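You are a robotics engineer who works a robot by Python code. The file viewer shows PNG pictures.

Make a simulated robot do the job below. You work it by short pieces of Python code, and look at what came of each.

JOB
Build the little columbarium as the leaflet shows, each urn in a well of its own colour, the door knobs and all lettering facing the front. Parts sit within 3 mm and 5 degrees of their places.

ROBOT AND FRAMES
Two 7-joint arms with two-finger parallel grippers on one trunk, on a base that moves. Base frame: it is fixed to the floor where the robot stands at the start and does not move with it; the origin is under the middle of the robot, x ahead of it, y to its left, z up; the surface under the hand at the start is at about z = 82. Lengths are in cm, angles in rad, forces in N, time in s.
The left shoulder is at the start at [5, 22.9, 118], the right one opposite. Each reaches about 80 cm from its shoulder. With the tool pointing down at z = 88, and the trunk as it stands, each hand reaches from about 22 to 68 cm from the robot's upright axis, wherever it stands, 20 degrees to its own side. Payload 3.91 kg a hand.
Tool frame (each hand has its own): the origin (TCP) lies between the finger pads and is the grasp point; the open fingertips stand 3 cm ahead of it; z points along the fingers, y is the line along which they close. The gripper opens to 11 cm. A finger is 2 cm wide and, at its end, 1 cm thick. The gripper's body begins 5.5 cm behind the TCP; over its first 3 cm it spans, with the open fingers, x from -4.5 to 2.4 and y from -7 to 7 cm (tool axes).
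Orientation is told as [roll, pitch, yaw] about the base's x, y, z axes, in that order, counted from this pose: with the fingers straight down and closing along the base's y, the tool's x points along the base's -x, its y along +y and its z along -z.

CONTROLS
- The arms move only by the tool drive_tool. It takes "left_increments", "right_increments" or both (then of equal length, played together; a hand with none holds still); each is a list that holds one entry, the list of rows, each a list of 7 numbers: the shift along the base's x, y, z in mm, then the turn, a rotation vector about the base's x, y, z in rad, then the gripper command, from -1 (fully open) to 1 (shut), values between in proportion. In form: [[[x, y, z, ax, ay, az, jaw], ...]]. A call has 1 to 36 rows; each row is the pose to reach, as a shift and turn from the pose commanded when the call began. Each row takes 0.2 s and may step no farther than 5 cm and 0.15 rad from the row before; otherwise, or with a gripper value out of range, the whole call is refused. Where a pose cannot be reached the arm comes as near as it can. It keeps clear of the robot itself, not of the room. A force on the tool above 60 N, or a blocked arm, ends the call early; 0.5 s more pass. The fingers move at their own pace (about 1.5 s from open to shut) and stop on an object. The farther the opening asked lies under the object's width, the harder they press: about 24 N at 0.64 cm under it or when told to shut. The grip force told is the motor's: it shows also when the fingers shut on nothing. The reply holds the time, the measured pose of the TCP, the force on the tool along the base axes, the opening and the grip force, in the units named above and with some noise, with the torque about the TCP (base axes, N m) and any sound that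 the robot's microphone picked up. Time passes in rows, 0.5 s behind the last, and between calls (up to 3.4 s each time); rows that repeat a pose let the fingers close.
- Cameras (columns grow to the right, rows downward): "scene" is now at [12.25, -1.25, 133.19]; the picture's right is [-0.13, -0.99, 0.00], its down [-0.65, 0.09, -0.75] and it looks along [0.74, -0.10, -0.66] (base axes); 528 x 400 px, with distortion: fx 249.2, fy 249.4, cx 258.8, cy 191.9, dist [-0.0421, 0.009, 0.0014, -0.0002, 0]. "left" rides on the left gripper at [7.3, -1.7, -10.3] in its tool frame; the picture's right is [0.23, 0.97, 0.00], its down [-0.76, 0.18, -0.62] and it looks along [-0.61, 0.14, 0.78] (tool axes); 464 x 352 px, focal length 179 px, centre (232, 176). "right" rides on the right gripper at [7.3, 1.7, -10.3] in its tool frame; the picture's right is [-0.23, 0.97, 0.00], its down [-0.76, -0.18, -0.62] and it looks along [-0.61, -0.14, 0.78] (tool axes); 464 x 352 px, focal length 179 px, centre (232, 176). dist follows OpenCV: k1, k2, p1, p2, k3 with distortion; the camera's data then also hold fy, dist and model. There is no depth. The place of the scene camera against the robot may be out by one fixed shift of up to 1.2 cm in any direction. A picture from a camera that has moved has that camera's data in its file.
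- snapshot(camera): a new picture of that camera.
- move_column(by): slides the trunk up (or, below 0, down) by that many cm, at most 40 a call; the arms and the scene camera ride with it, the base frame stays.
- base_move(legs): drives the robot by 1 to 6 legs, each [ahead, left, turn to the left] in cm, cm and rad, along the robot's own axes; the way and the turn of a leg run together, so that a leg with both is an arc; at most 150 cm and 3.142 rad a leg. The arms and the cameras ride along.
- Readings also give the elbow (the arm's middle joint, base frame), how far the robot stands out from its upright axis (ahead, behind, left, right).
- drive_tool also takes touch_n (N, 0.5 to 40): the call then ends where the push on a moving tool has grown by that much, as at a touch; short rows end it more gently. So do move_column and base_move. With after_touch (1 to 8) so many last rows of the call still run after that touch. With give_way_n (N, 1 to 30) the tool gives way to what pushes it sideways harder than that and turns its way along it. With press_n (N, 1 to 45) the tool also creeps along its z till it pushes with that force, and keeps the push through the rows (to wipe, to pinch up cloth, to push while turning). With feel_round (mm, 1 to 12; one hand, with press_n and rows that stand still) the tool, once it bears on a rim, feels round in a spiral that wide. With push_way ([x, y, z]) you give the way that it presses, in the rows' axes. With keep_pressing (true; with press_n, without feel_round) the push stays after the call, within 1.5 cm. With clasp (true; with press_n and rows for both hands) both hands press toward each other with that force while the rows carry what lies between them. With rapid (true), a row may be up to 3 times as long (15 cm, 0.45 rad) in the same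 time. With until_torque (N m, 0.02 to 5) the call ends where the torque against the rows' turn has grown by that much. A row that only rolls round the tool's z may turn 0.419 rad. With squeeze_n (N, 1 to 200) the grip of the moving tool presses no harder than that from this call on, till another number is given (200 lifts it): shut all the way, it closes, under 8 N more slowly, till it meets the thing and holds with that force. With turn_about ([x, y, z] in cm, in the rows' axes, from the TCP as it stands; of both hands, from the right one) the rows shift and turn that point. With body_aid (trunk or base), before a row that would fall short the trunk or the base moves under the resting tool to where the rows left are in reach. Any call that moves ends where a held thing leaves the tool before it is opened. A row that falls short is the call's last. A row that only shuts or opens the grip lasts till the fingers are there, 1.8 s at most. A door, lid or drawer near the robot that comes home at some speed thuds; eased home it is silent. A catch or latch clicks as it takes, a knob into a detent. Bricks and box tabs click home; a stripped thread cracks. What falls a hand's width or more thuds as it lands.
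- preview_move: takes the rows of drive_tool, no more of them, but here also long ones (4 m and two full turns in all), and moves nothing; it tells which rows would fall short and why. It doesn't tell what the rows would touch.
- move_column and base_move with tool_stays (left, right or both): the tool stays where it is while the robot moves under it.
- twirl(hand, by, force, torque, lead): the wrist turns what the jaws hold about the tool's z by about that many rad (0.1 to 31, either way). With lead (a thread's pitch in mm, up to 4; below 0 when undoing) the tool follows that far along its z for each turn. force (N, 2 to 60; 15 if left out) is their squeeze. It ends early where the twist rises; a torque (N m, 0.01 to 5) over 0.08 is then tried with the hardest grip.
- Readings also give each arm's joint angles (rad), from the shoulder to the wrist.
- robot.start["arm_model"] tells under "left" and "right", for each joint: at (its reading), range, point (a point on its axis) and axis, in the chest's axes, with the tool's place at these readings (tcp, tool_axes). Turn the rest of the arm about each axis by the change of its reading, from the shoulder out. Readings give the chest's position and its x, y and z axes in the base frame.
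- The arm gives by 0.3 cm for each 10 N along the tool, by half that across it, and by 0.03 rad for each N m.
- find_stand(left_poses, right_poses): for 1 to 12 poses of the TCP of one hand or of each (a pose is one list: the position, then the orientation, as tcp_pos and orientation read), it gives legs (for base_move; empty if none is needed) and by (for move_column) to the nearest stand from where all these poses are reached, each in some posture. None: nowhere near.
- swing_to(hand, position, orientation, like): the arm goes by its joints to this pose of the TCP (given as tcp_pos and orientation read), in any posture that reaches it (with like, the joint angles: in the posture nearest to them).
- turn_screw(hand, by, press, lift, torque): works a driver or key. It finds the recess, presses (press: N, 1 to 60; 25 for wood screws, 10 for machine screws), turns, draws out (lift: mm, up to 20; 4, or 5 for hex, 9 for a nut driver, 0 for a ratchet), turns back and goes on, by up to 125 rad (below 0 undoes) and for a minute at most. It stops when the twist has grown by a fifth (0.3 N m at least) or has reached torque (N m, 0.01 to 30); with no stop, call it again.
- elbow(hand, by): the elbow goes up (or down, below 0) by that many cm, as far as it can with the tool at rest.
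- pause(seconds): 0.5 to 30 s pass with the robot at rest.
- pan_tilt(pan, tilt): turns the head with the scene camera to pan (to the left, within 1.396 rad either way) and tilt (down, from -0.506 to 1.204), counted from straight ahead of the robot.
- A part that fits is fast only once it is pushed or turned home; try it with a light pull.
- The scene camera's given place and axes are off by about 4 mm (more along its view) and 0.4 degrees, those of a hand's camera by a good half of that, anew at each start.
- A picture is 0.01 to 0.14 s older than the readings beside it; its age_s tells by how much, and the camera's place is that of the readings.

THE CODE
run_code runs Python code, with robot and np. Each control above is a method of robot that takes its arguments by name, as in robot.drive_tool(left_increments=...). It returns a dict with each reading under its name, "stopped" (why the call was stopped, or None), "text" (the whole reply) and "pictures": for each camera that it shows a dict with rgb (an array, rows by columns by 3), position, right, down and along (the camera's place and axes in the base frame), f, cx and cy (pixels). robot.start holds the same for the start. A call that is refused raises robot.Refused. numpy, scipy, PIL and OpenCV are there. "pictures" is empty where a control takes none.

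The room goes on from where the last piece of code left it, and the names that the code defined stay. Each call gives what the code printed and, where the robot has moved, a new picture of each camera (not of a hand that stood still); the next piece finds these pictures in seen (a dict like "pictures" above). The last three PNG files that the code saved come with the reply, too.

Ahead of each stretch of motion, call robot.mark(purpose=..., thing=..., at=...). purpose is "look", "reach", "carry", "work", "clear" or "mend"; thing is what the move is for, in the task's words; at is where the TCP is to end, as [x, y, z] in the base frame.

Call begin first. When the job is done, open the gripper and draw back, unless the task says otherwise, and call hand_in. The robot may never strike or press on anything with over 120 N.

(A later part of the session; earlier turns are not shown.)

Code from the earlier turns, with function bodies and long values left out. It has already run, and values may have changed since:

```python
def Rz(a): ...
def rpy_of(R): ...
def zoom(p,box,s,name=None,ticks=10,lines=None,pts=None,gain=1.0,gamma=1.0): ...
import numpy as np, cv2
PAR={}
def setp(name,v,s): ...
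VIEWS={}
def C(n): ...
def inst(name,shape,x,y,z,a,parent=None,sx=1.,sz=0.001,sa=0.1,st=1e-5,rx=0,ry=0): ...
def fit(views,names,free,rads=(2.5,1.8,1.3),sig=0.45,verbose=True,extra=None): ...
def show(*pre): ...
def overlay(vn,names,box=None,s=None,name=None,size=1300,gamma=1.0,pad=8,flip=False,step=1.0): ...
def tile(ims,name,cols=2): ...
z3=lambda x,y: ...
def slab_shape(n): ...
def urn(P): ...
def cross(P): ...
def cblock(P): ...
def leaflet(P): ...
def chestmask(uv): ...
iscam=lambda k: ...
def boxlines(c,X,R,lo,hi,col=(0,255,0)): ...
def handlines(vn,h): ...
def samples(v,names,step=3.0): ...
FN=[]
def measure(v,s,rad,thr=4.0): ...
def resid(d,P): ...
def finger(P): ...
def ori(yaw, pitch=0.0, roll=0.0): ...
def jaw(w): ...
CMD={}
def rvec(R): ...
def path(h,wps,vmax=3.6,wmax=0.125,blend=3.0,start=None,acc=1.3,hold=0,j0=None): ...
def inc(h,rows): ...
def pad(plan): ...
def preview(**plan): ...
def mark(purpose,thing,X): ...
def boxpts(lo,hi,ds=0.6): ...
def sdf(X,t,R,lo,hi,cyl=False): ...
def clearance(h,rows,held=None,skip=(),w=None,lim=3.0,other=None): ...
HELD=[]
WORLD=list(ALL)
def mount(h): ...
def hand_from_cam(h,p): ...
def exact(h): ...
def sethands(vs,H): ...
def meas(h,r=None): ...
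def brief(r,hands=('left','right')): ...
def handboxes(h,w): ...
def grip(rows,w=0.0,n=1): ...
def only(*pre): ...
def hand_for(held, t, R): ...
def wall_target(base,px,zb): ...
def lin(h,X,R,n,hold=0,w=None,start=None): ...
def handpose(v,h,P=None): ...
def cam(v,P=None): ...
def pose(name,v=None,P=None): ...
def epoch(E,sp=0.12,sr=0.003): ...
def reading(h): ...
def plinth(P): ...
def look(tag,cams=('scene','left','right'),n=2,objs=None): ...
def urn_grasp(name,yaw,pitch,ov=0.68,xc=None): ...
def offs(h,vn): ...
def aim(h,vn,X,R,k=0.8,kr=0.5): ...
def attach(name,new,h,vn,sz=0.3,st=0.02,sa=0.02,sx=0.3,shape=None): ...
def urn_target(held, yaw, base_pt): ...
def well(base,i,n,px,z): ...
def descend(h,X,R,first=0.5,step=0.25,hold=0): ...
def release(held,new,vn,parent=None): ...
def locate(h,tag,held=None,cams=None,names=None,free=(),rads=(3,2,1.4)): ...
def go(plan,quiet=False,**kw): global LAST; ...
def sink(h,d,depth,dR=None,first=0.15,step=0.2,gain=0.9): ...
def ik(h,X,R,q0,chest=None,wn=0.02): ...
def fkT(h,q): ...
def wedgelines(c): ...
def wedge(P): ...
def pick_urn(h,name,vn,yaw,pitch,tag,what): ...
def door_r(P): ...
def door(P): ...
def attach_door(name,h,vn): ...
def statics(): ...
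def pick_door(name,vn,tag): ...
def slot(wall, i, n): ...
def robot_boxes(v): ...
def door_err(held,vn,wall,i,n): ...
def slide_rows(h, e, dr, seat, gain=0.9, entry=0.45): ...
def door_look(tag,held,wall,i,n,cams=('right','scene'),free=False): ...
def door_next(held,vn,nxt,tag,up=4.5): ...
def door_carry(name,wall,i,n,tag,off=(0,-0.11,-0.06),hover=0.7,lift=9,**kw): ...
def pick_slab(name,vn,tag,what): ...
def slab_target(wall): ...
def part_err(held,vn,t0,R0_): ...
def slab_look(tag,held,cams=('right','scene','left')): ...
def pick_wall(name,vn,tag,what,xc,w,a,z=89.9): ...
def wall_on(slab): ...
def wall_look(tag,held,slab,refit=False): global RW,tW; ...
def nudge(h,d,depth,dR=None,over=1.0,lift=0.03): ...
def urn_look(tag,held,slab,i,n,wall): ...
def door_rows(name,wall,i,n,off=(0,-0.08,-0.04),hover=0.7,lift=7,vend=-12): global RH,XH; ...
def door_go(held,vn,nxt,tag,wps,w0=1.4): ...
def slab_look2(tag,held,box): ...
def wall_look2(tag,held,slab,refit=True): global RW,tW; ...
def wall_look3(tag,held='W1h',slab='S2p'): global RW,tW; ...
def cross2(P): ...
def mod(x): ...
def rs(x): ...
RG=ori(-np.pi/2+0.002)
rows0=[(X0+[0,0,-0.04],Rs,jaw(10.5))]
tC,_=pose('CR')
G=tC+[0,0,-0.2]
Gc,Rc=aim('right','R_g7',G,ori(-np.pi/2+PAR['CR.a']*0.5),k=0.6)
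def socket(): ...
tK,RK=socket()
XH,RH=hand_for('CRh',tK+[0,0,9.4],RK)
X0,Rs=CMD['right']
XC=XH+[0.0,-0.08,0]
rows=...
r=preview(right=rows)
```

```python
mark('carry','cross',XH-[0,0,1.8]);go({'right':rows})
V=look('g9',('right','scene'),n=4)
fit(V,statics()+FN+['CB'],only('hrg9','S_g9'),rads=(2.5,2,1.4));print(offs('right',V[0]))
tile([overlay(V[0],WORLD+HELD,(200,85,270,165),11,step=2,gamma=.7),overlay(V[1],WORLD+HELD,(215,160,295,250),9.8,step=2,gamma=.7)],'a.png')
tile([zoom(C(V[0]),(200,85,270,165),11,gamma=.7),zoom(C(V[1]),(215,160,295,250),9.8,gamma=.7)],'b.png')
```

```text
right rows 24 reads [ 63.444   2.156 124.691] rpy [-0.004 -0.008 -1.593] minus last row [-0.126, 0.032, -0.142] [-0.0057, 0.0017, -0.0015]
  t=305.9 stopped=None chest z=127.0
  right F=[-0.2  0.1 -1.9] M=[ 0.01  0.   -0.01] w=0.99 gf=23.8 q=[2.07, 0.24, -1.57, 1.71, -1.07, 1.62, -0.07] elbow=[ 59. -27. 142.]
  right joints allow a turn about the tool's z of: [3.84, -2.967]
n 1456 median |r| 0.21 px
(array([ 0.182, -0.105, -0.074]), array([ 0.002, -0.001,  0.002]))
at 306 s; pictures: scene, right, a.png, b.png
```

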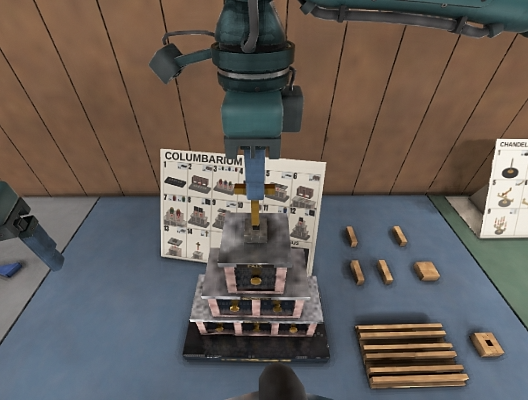

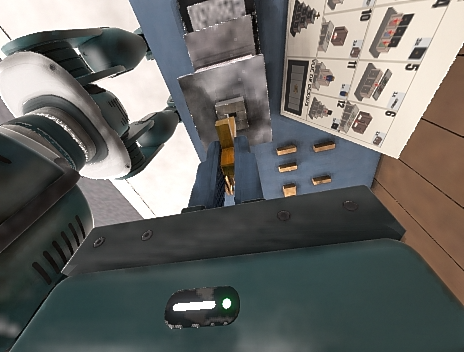

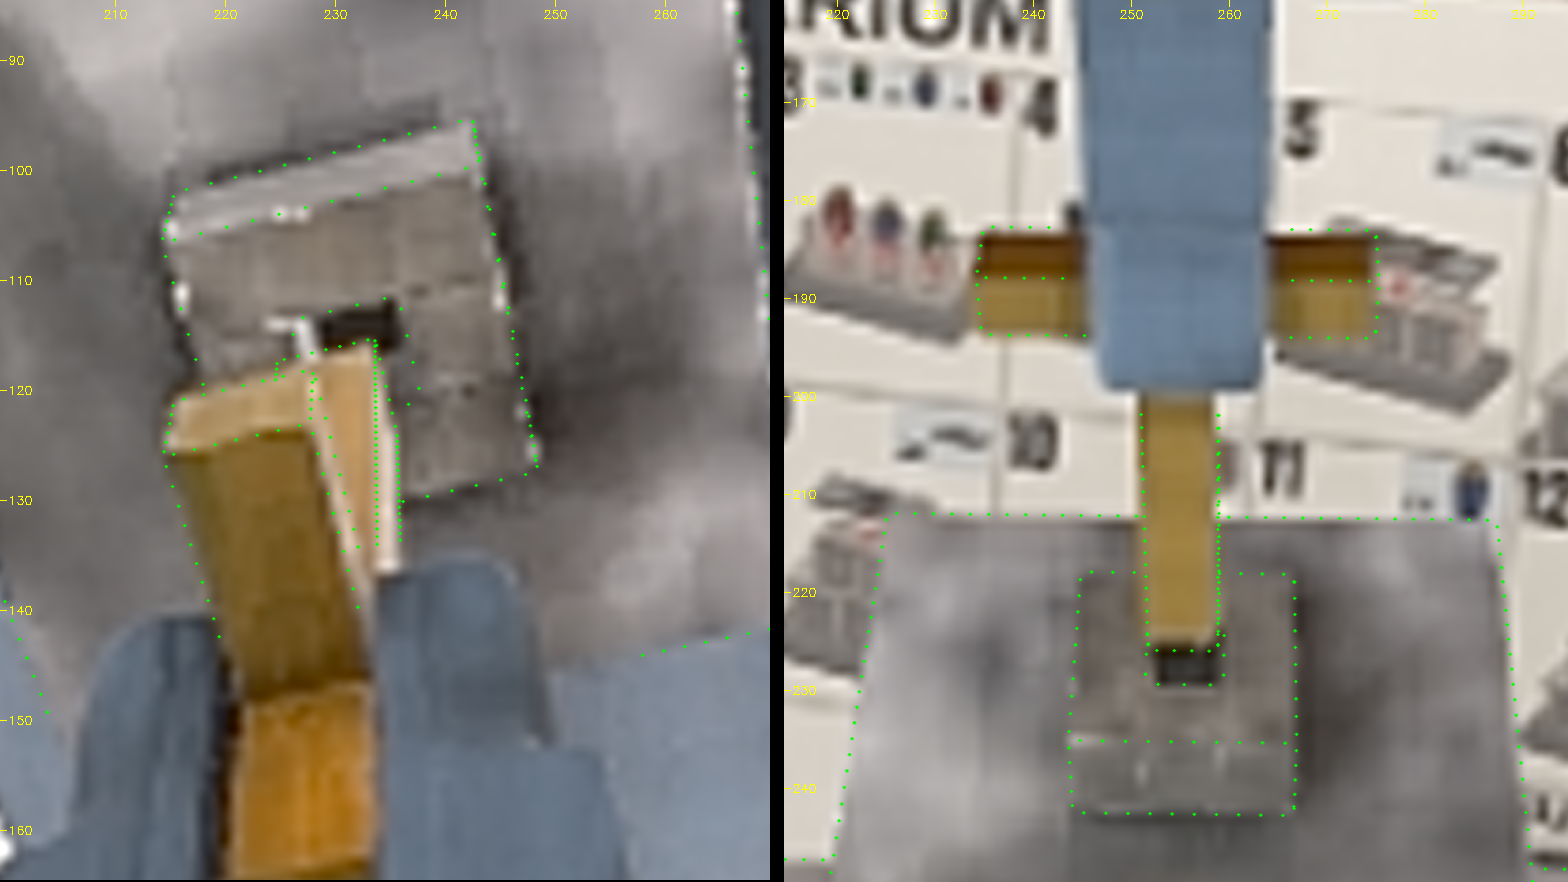

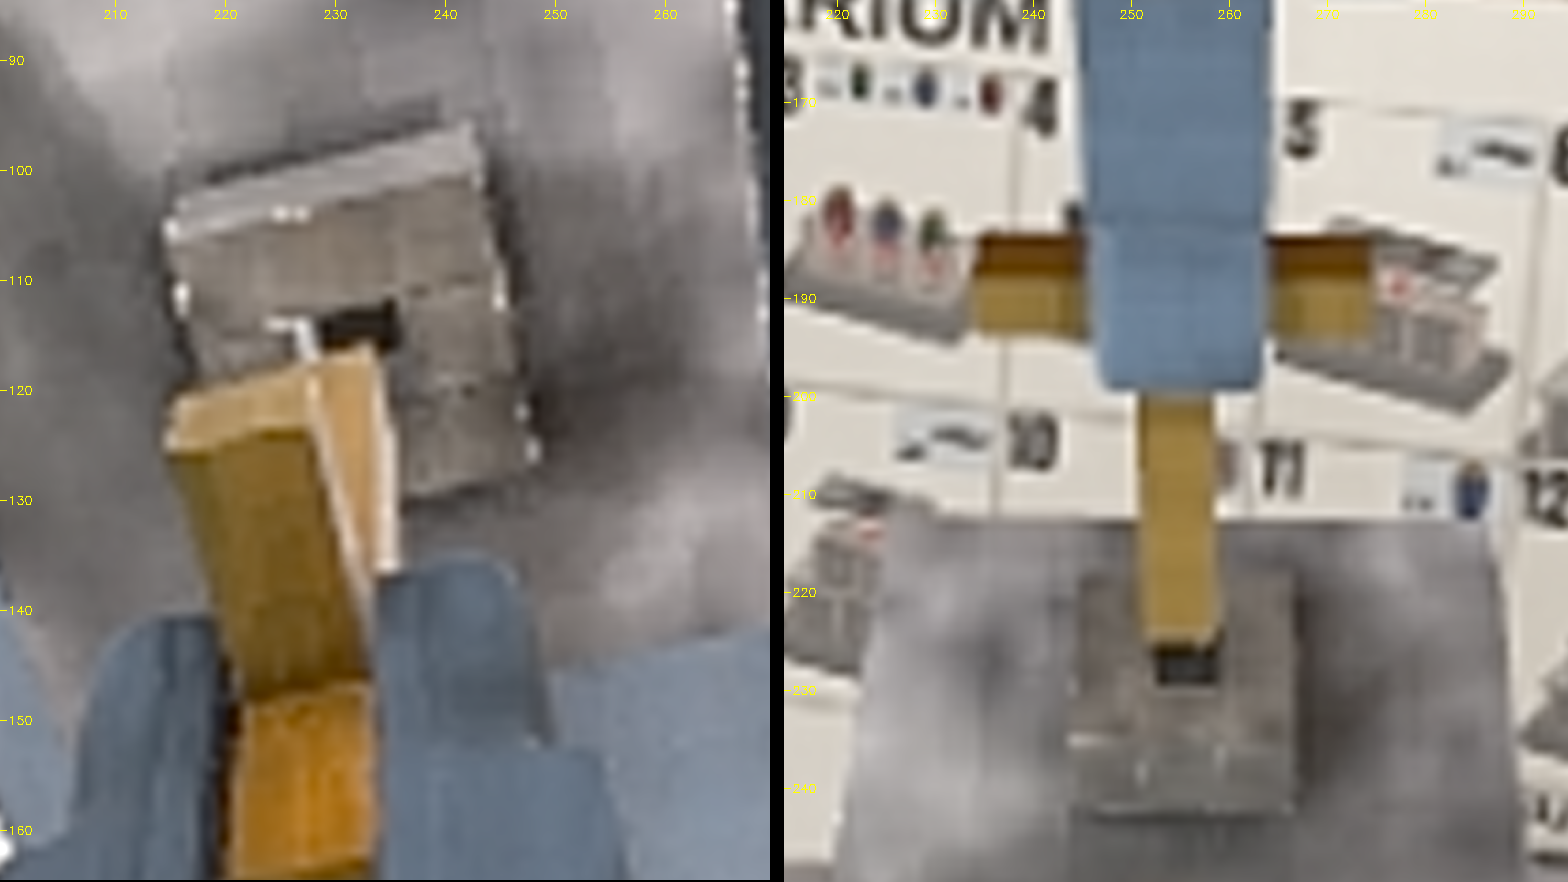

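```python
def cross_look(tag,new=True,free=('cr',)):
    V=look(tag,('right','scene'),n=4) if new else ['R_'+tag,'S_'+tag]
    fit(V,['S1p','W1p','S2p','S3p','W2p','D0p']+FN,only('hr'+tag,'S_'+tag),rads=(2.5,1.6,1.2),verbose=False)
    t,R=pose('CRh',VIEWS[V[0]]);a=np.arctan2(R[1,0],R[0,0]);r=rvec(Rz(-a)@R);n='CRw'+tag
    inst(n,'cross',*t,a,None,sx=0.1,sz=0.1,sa=0.003,st=0.006,rx=r[0],ry=r[1])
    HELD.remove('CRh');WORLD.append(n)
    for v in V: VIEWS[v]['objs'].pop('CRh',None);VIEWS[v]['objs'][n]=1.0
    try:
        fit(V,[n,'S1p']+FN,only(n,*free),rads=(1.8,1.4,1.1));show(n);print('H',PAR['cr.H'],PAR['cr.t'],PAR['cr.w'])
        tile([overlay(V[0],WORLD,(200,85,270,165),11,step=2,gamma=.7),overlay(V[1],WORLD,(215,160,295,250),9.8,step=2,gamma=.7)],'a.png')
    finally:
        WORLD.remove(n);HELD.append('CRh')
    tK,RK=socket();t2,R2=pose(n);e=t2-R2[:,2]*PAR['cr.H']-tK;dr=rvec(R2@RK.T)
    print('by hand model',t-R[:,2]*PAR['cr.H']-tK,'foot - mouth',e,dr,'cmd-seen',offs('right',V[0]))
    return e,dr
e,dr=cross_look('g9',new=False)
```

```text
n 665 median |r| 0.24 px
CRwg9 x=63.408(0.019) y=2.339(0.022) z=125.245(0.047) a=-0.0212(0.0029) rx=0.0002(0.0035) ry=0.0030(0.0041)
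H 9.022872014520518 0.9878986250721946 0.9894583445296609
by hand model [-0.188  0.008  1.047] foot - mouth [-0.192  0.056  1.09 ] [ 0.     0.003 -0.001] cmd-seen (array([ 0.183, -0.107, -0.07 ]), array([ 0.002, -0.001,  0.002]))
at 306 s; pictures: a.png
```

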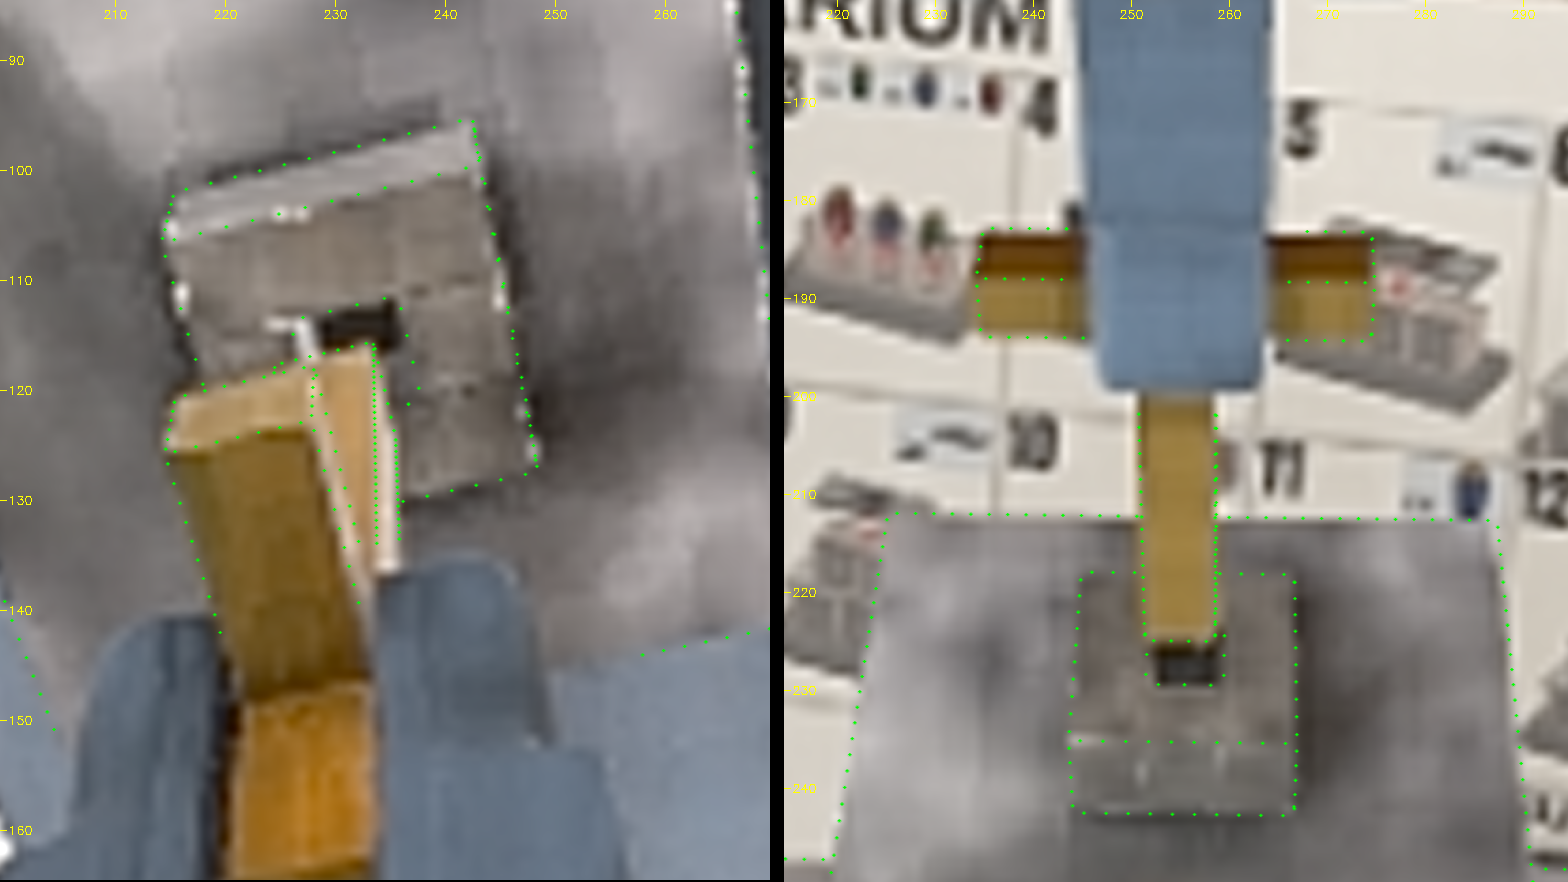

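```python
rows=sink('right',[0.09,-0.035],0.78,first=0.25,step=0.18,gain=1.0)
mark('carry','cross',XH-[0,0,2.0]);go({'right':rows},touch_n=3)
e,dr=cross_look('h1',free=())
```

```text
right rows 5 reads [ 63.718   2.145 124.032] rpy [-0.003 -0.007 -1.593] minus last row [0.058, 0.056, -0.021] [-0.0053, 0.0012, -0.0011]
  t=307.3 stopped=None chest z=127.0
  right F=[ 0.7  1.  -0.5] M=[-0.01  0.01  0.  ] w=0.99 gf=24.0 q=[2.05, 0.24, -1.58, 1.72, -1.09, 1.61, -0.07] elbow=[ 59. -27. 141.]
  right joints allow a turn about the tool's z of: [3.84, -2.967]
n 671 median |r| 0.26 px
CRwh1 x=63.617(0.020) y=2.264(0.016) z=124.488(0.020) a=-0.0207(0.0029) rx=-0.0011(0.0031) ry=0.0023(0.0039)
H 9.022872014520518 0.9878986250721946 0.9894583445296609
by hand model [ 0.032 -0.062  0.301] foot - mouth [ 0.023 -0.03   0.333] [-0.001  0.002 -0.001] cmd-seen (array([ 0.063, -0.074, -0.104]), array([0.002, 0.001, 0.001]))
at 307 s; pictures: scene, right, a.png
```

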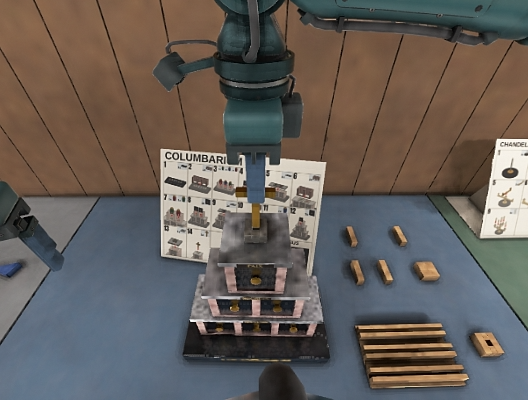

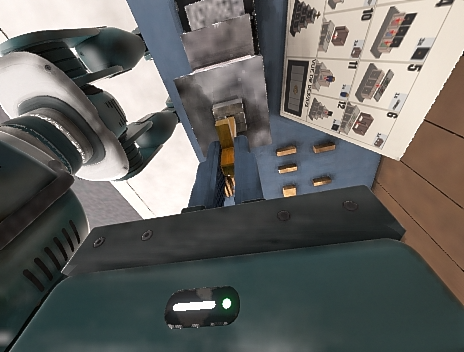

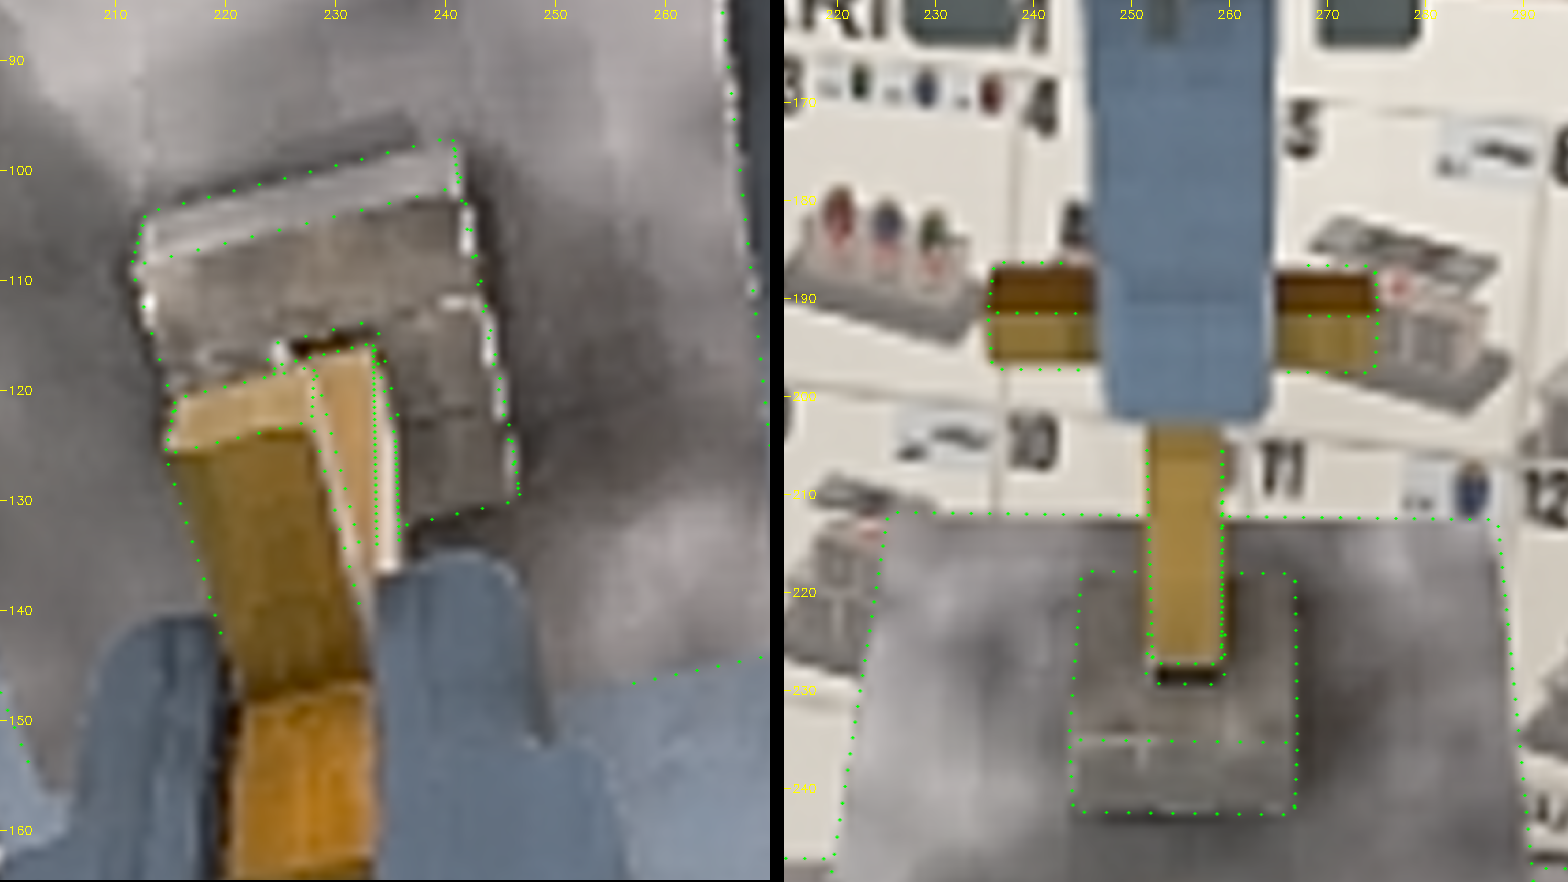

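```python
rows=sink('right',[-0.035,0.02],2.7,first=0.15,step=0.19,gain=1.0)
mark('carry','cross',XH-[0,0,2.0]);go({'right':rows},touch_n=4)
e,dr=cross_look('h2',free=())
```

```text
right rows 16 reads [ 63.722   2.136 122.36 ] rpy [-0.004 -0.006 -1.593] minus last row [0.097, 0.027, 1.008] [-0.0042, 0.0017, -0.001]
  t=310.6 stopped=stopped in row 14 (right hand): the force on the tool changed by as much as was asked; the commanded pose now lies on the row's line, as far along as the tool got chest z=127.0
  right F=[-0.  -0.3  0.1] M=[ 0.02  0.02 -0.01] w=0.99 gf=24.1 q=[2.02, 0.25, -1.6, 1.75, -1.12, 1.58, -0.06] elbow=[ 59. -27. 140.]
  right joints allow a turn about the tool's z of: [3.84, -2.967] | stopped in row 14 (right hand): the force on the tool changed by as much as was asked; the commanded pose now lies on the row's line, as far along as the tool got
n 638 median |r| 0.29 px
CRwh2 x=63.627(0.022) y=2.298(0.017) z=122.663(0.021) a=-0.0205(0.0029) rx=-0.0045(0.0041) ry=0.0020(0.0050)
H 9.022872014520518 0.9878986250721946 0.9894583445296609
by hand model [ 0.044 -0.027 -1.506] foot - mouth [ 0.036 -0.026 -1.492] [-0.004  0.002 -0.001] cmd-seen (array([ 0.002, -0.098,  0.01 ]), array([ 0.003, -0.001,  0.001]))
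at 311 s; pictures: scene, right, a.png
```

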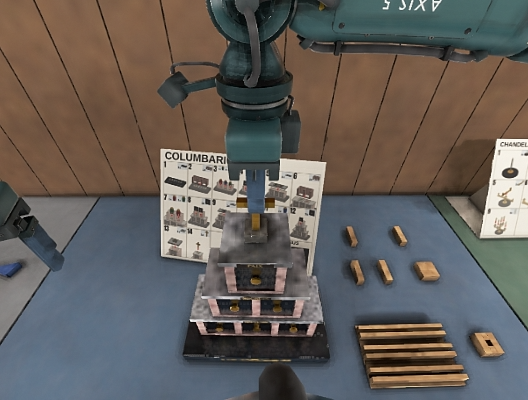

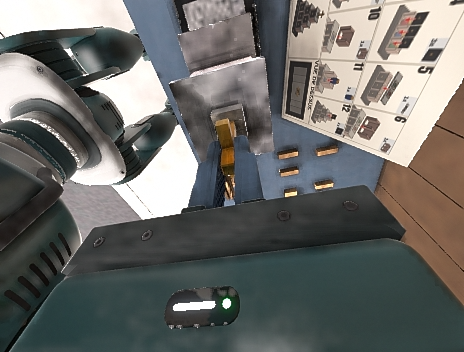

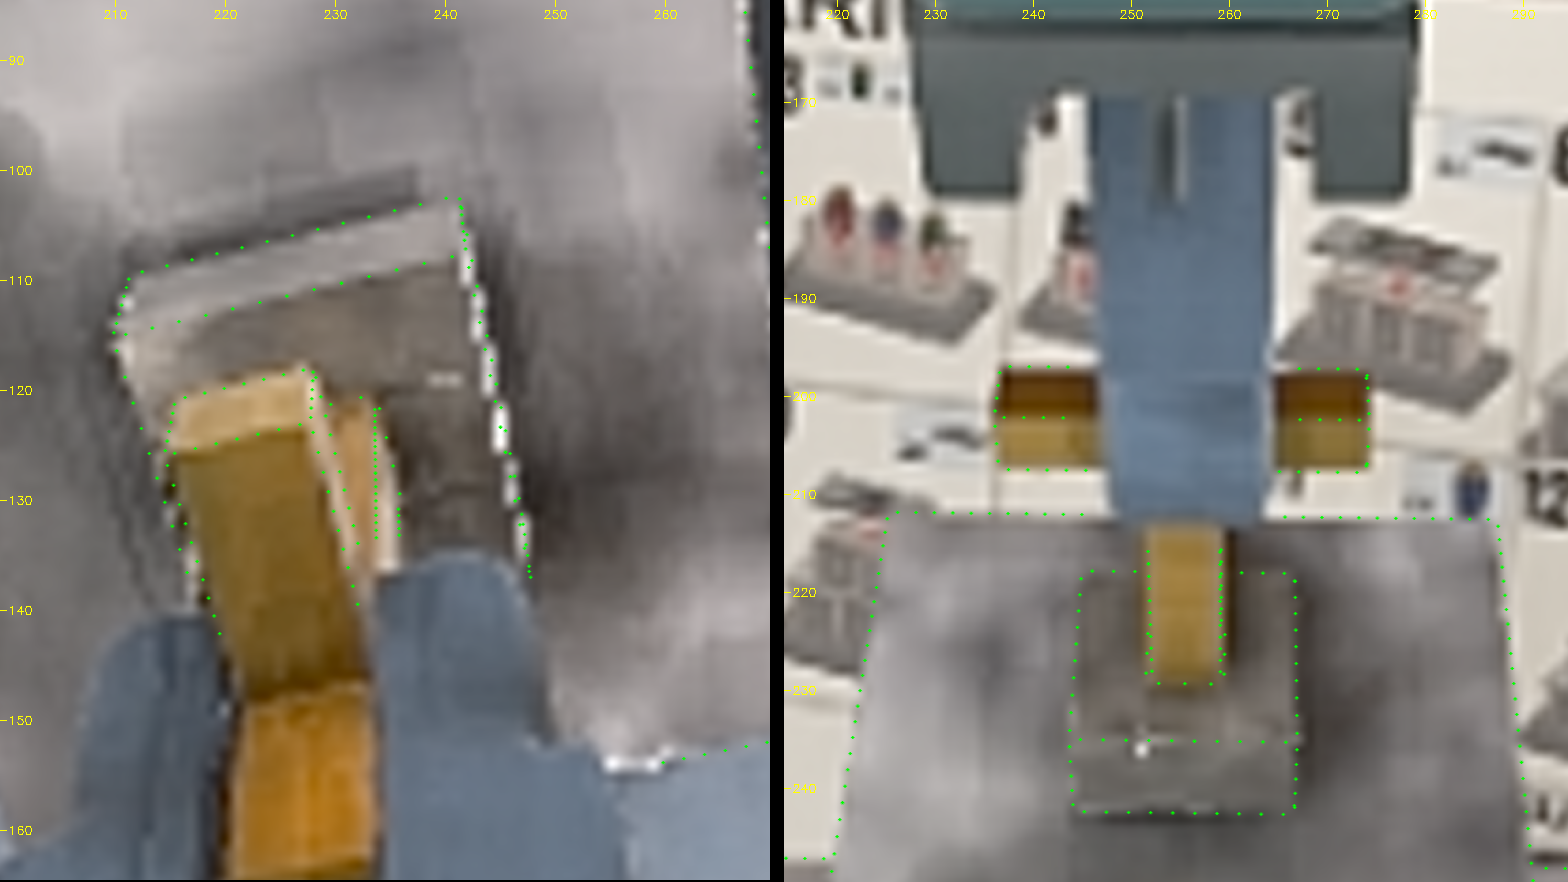

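```python
release('CRh','CRp','R_h2')
X0,Rs=CMD['right'];PK=np.array([59,-26,126.0])
rows0=[(X0,Rs,jaw(3.2))]
rows=path('right',[(X0+[0,0,5.5],None,4.0),([62,-8,128],None,7),(PK,None,10.0)],j0=jaw(3.2),blend=1.8)
clearance('right',rows);r=preview(right=rows0+rows);print(len(rows))
if 'every row' in r['text']:
    mark('clear','cross',PK);go({'right':rows0},quiet=True);go({'right':rows})
    V=look('h3',('scene','right','left'),n=4)
    fit(V,statics()+FN,only('hrh3','hlh3','S_h3','CRp'),rads=(2.5,2,1.4));show('CRp')
    zoom(C(V[0]),(165,160,345,375),5.5,'a.png',gamma=.7)
```

```text
clearance right 13 rows: [(('tip', 'CRp'), (1.14, 0)), (('finger', 'CRp'), (1.15, 0))]
preview: every row is in reach
13
right rows 13 reads [ 58.982 -25.779 125.959] rpy [ 0.002 -0.005 -1.589] minus last row [-0.018, 0.221, -0.041] [-0.0036, -0.004, 0.0031]
  t=314.7 stopped=None chest z=127.2
  right F=[-0.1  0.2  0.5] M=[-0.02 -0.04  0.01] w=9.97 gf=0.0 q=[2.07, 1.17, -1.47, 2.15, -1.08, 1.92, -0.48] elbow=[ 44. -49. 134.]
  right joints allow a turn about the tool's z of: [3.491, -2.443]
n 1677 median |r| 0.20 px
CRp x=63.607(0.083) y=2.245(0.021) z=122.658(0.077) a=-0.0228(0.0098) rx=-0.0007(0.0048) ry=0.0012(0.0088)
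at 315 s; pictures: scene, right, a.png
```

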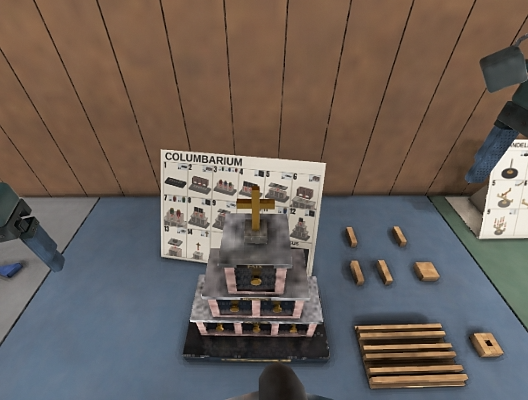

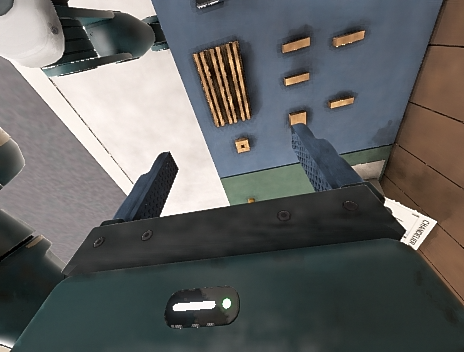

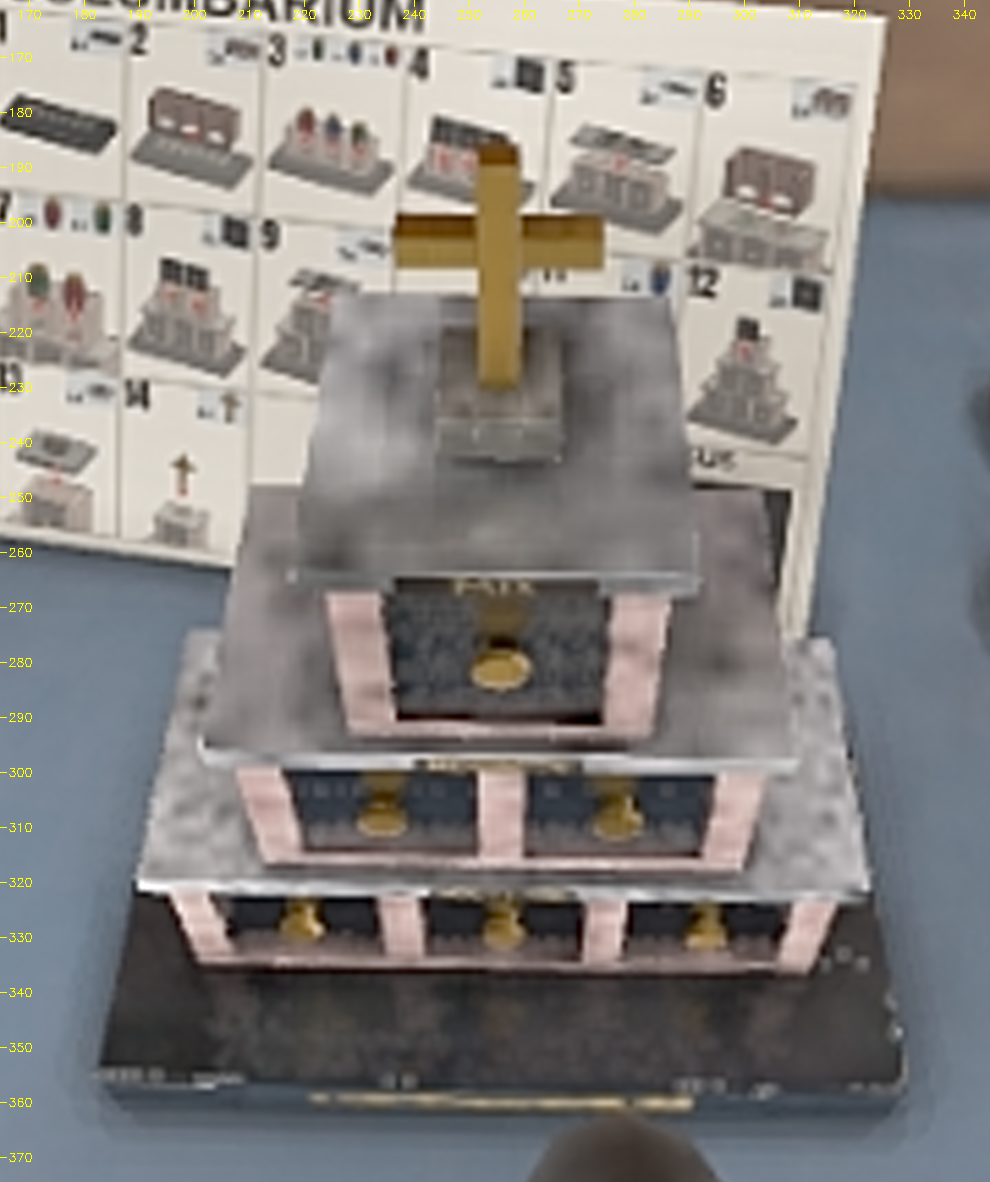

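```python
V=['S_h3','L_h3']
names=['W3p','S3p','W2p','S2p','W1p','S1p','CRp','D4p','D5p','D2p','D3p','D1p','D0p']
tp,Rp=pose('PL');print('plinth',tp,PAR['PL.a'])
fit(V,statics()+FN,only('S_h3','hlh3',*names),rads=(2,1.4,1.2))
def rel(n):
    t,R=pose(n);return Rp.T@(t-tp),np.degrees(rvec(Rp.T@R))
dx=-PAR['w.D']/2+PAR['w.lip']+PAR['w.gw']/2;p=PAR['w.p'];ux=0.5+0.31
nom={'W3p':(0.5,0),'S3p':(0.5,0),'W2p':(0.5,0),'S2p':(0.5,0),'W1p':(0.5,0),'S1p':(0.5,0),'CRp':(ux,0),
 'D4p':(0.5+dx,p),'D5p':(0.5+dx,0),'D2p':(0.5+dx,-p),'D3p':(0.5+dx,p/2),'D1p':(0.5+dx,-p/2),'D0p':(0.5+dx,0),
 'Ur2p':(ux,p),'Ub2p':(ux,0),'Ug1p':(ux,-p),'Ug2p':(ux,p/2),'Ur1p':(ux,-p/2),'Ub1p':(ux,0)}
for n,xy in nom.items():
    t,a=rel(n);print(n,'off mm',np.round((t[:2]-xy)*10,1),'z',round(t[2],2),'deg',np.round(a,1) if n[0]!='U' else '')
tile([zoom(C('L_h3'),(0,0,170,130),5.5,gamma=.8),overlay('S_h3',WORLD,(170,175,345,370),3.67,step=2,gamma=.7)],'b.png')
```

```text
plinth [62.86   2.313 82.013] -0.0222580758710104
n 1404 median |r| 0.16 px
W3p off mm [-0.2 -0.7] z 3.07 deg [-0.   0.   0.1]
S3p off mm [-0.1 -1.2] z 12.41 deg [ 0.   0.5 -0.1]
W2p off mm [ 0.1 -0.5] z 12.51 deg [-0.1  0.1 -0.1]
S2p off mm [-0.1 -0.2] z 21.9 deg [0.  0.  0.1]
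W1p off mm [-0.7 -0.2] z 22.05 deg [ 0.1 -0.   0.4]
S1p off mm [-0.6 -0.2] z 31.42 deg [ 0.1 -0.1 -0.2]
CRp off mm [-0.5 -0.7] z 40.65 deg [ 0.   0.1 -0. ]
D4p off mm [-0.9 -0.9] z 11.27 deg [ 0.   0.2 -0.1]
D5p off mm [-1.3 -0.4] z 11.33 deg [ 0.   0.2 -0.3]
D2p off mm [-0.8  0.2] z 11.35 deg [ 0.1  0.1 -0.5]
D3p off mm [-1.1  0.3] z 20.87 deg [ 0.   0.2 -0.1]
D1p off mm [-1.1  0.4] z 20.88 deg [ 0.  0. -0.]
D0p off mm [-0.6 -0.3] z 30.45 deg [-0.  -0.   0.7]
Ur2p off mm [ 0.1 -0.3] z 2.95 deg 
Ub2p off mm [-0.6 -0.5] z 2.96 deg 
Ug1p off mm [0.3 0.4] z 2.97 deg 
Ug2p off mm [-1.2 -0.9] z 12.53 deg 
Ur1p off mm [-1.3 -0.2] z 12.53 deg 
Ub1p off mm [-1.4 -0.3] z 22.09 deg
at 315 s; pictures: b.png
```

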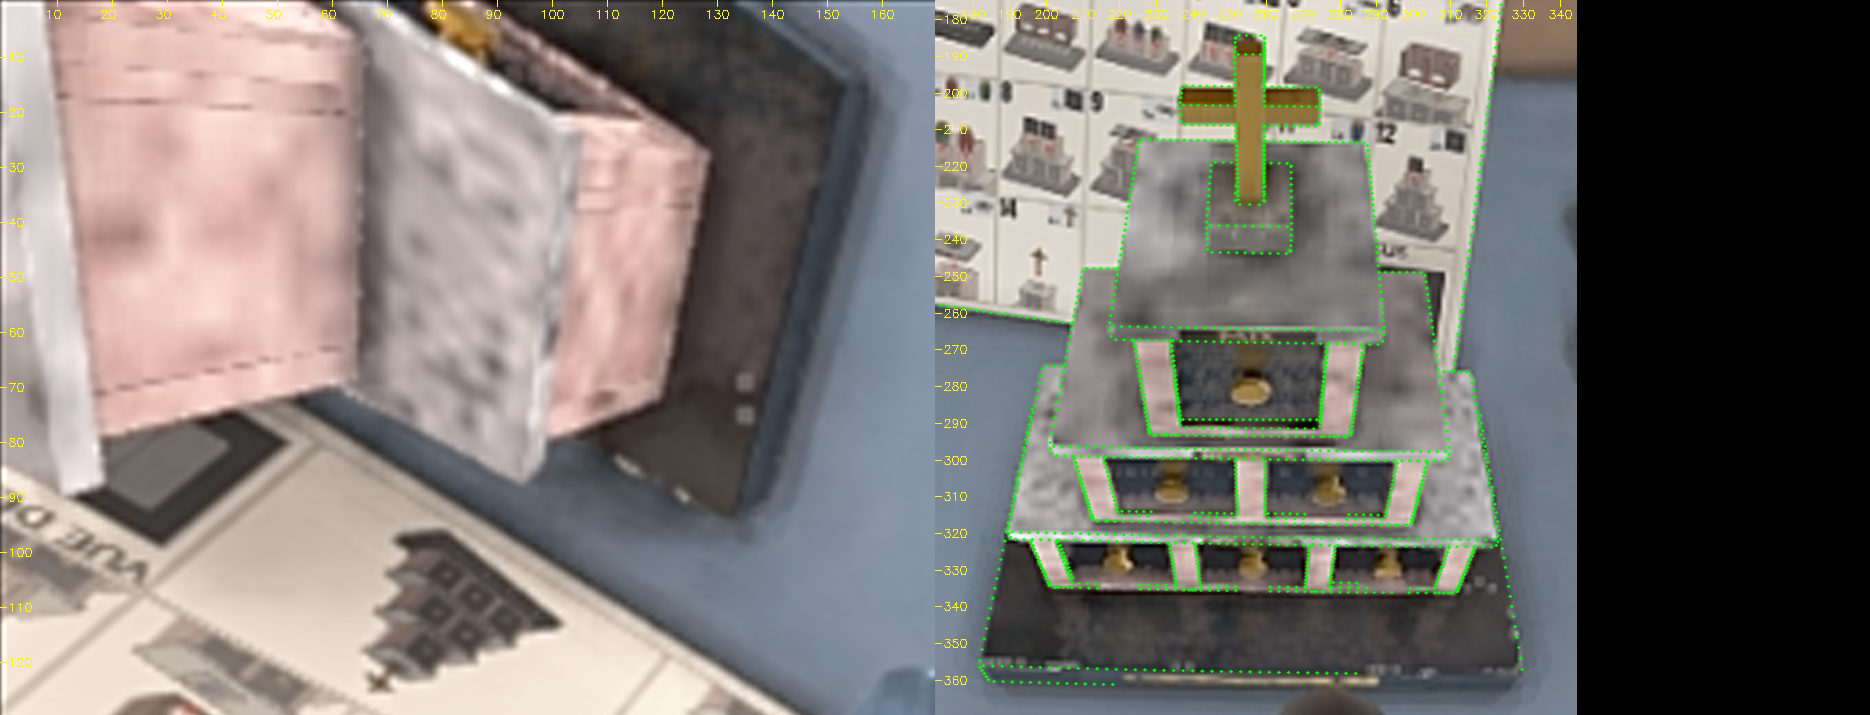

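Request:
hand_in()

```text
Handed in.
```

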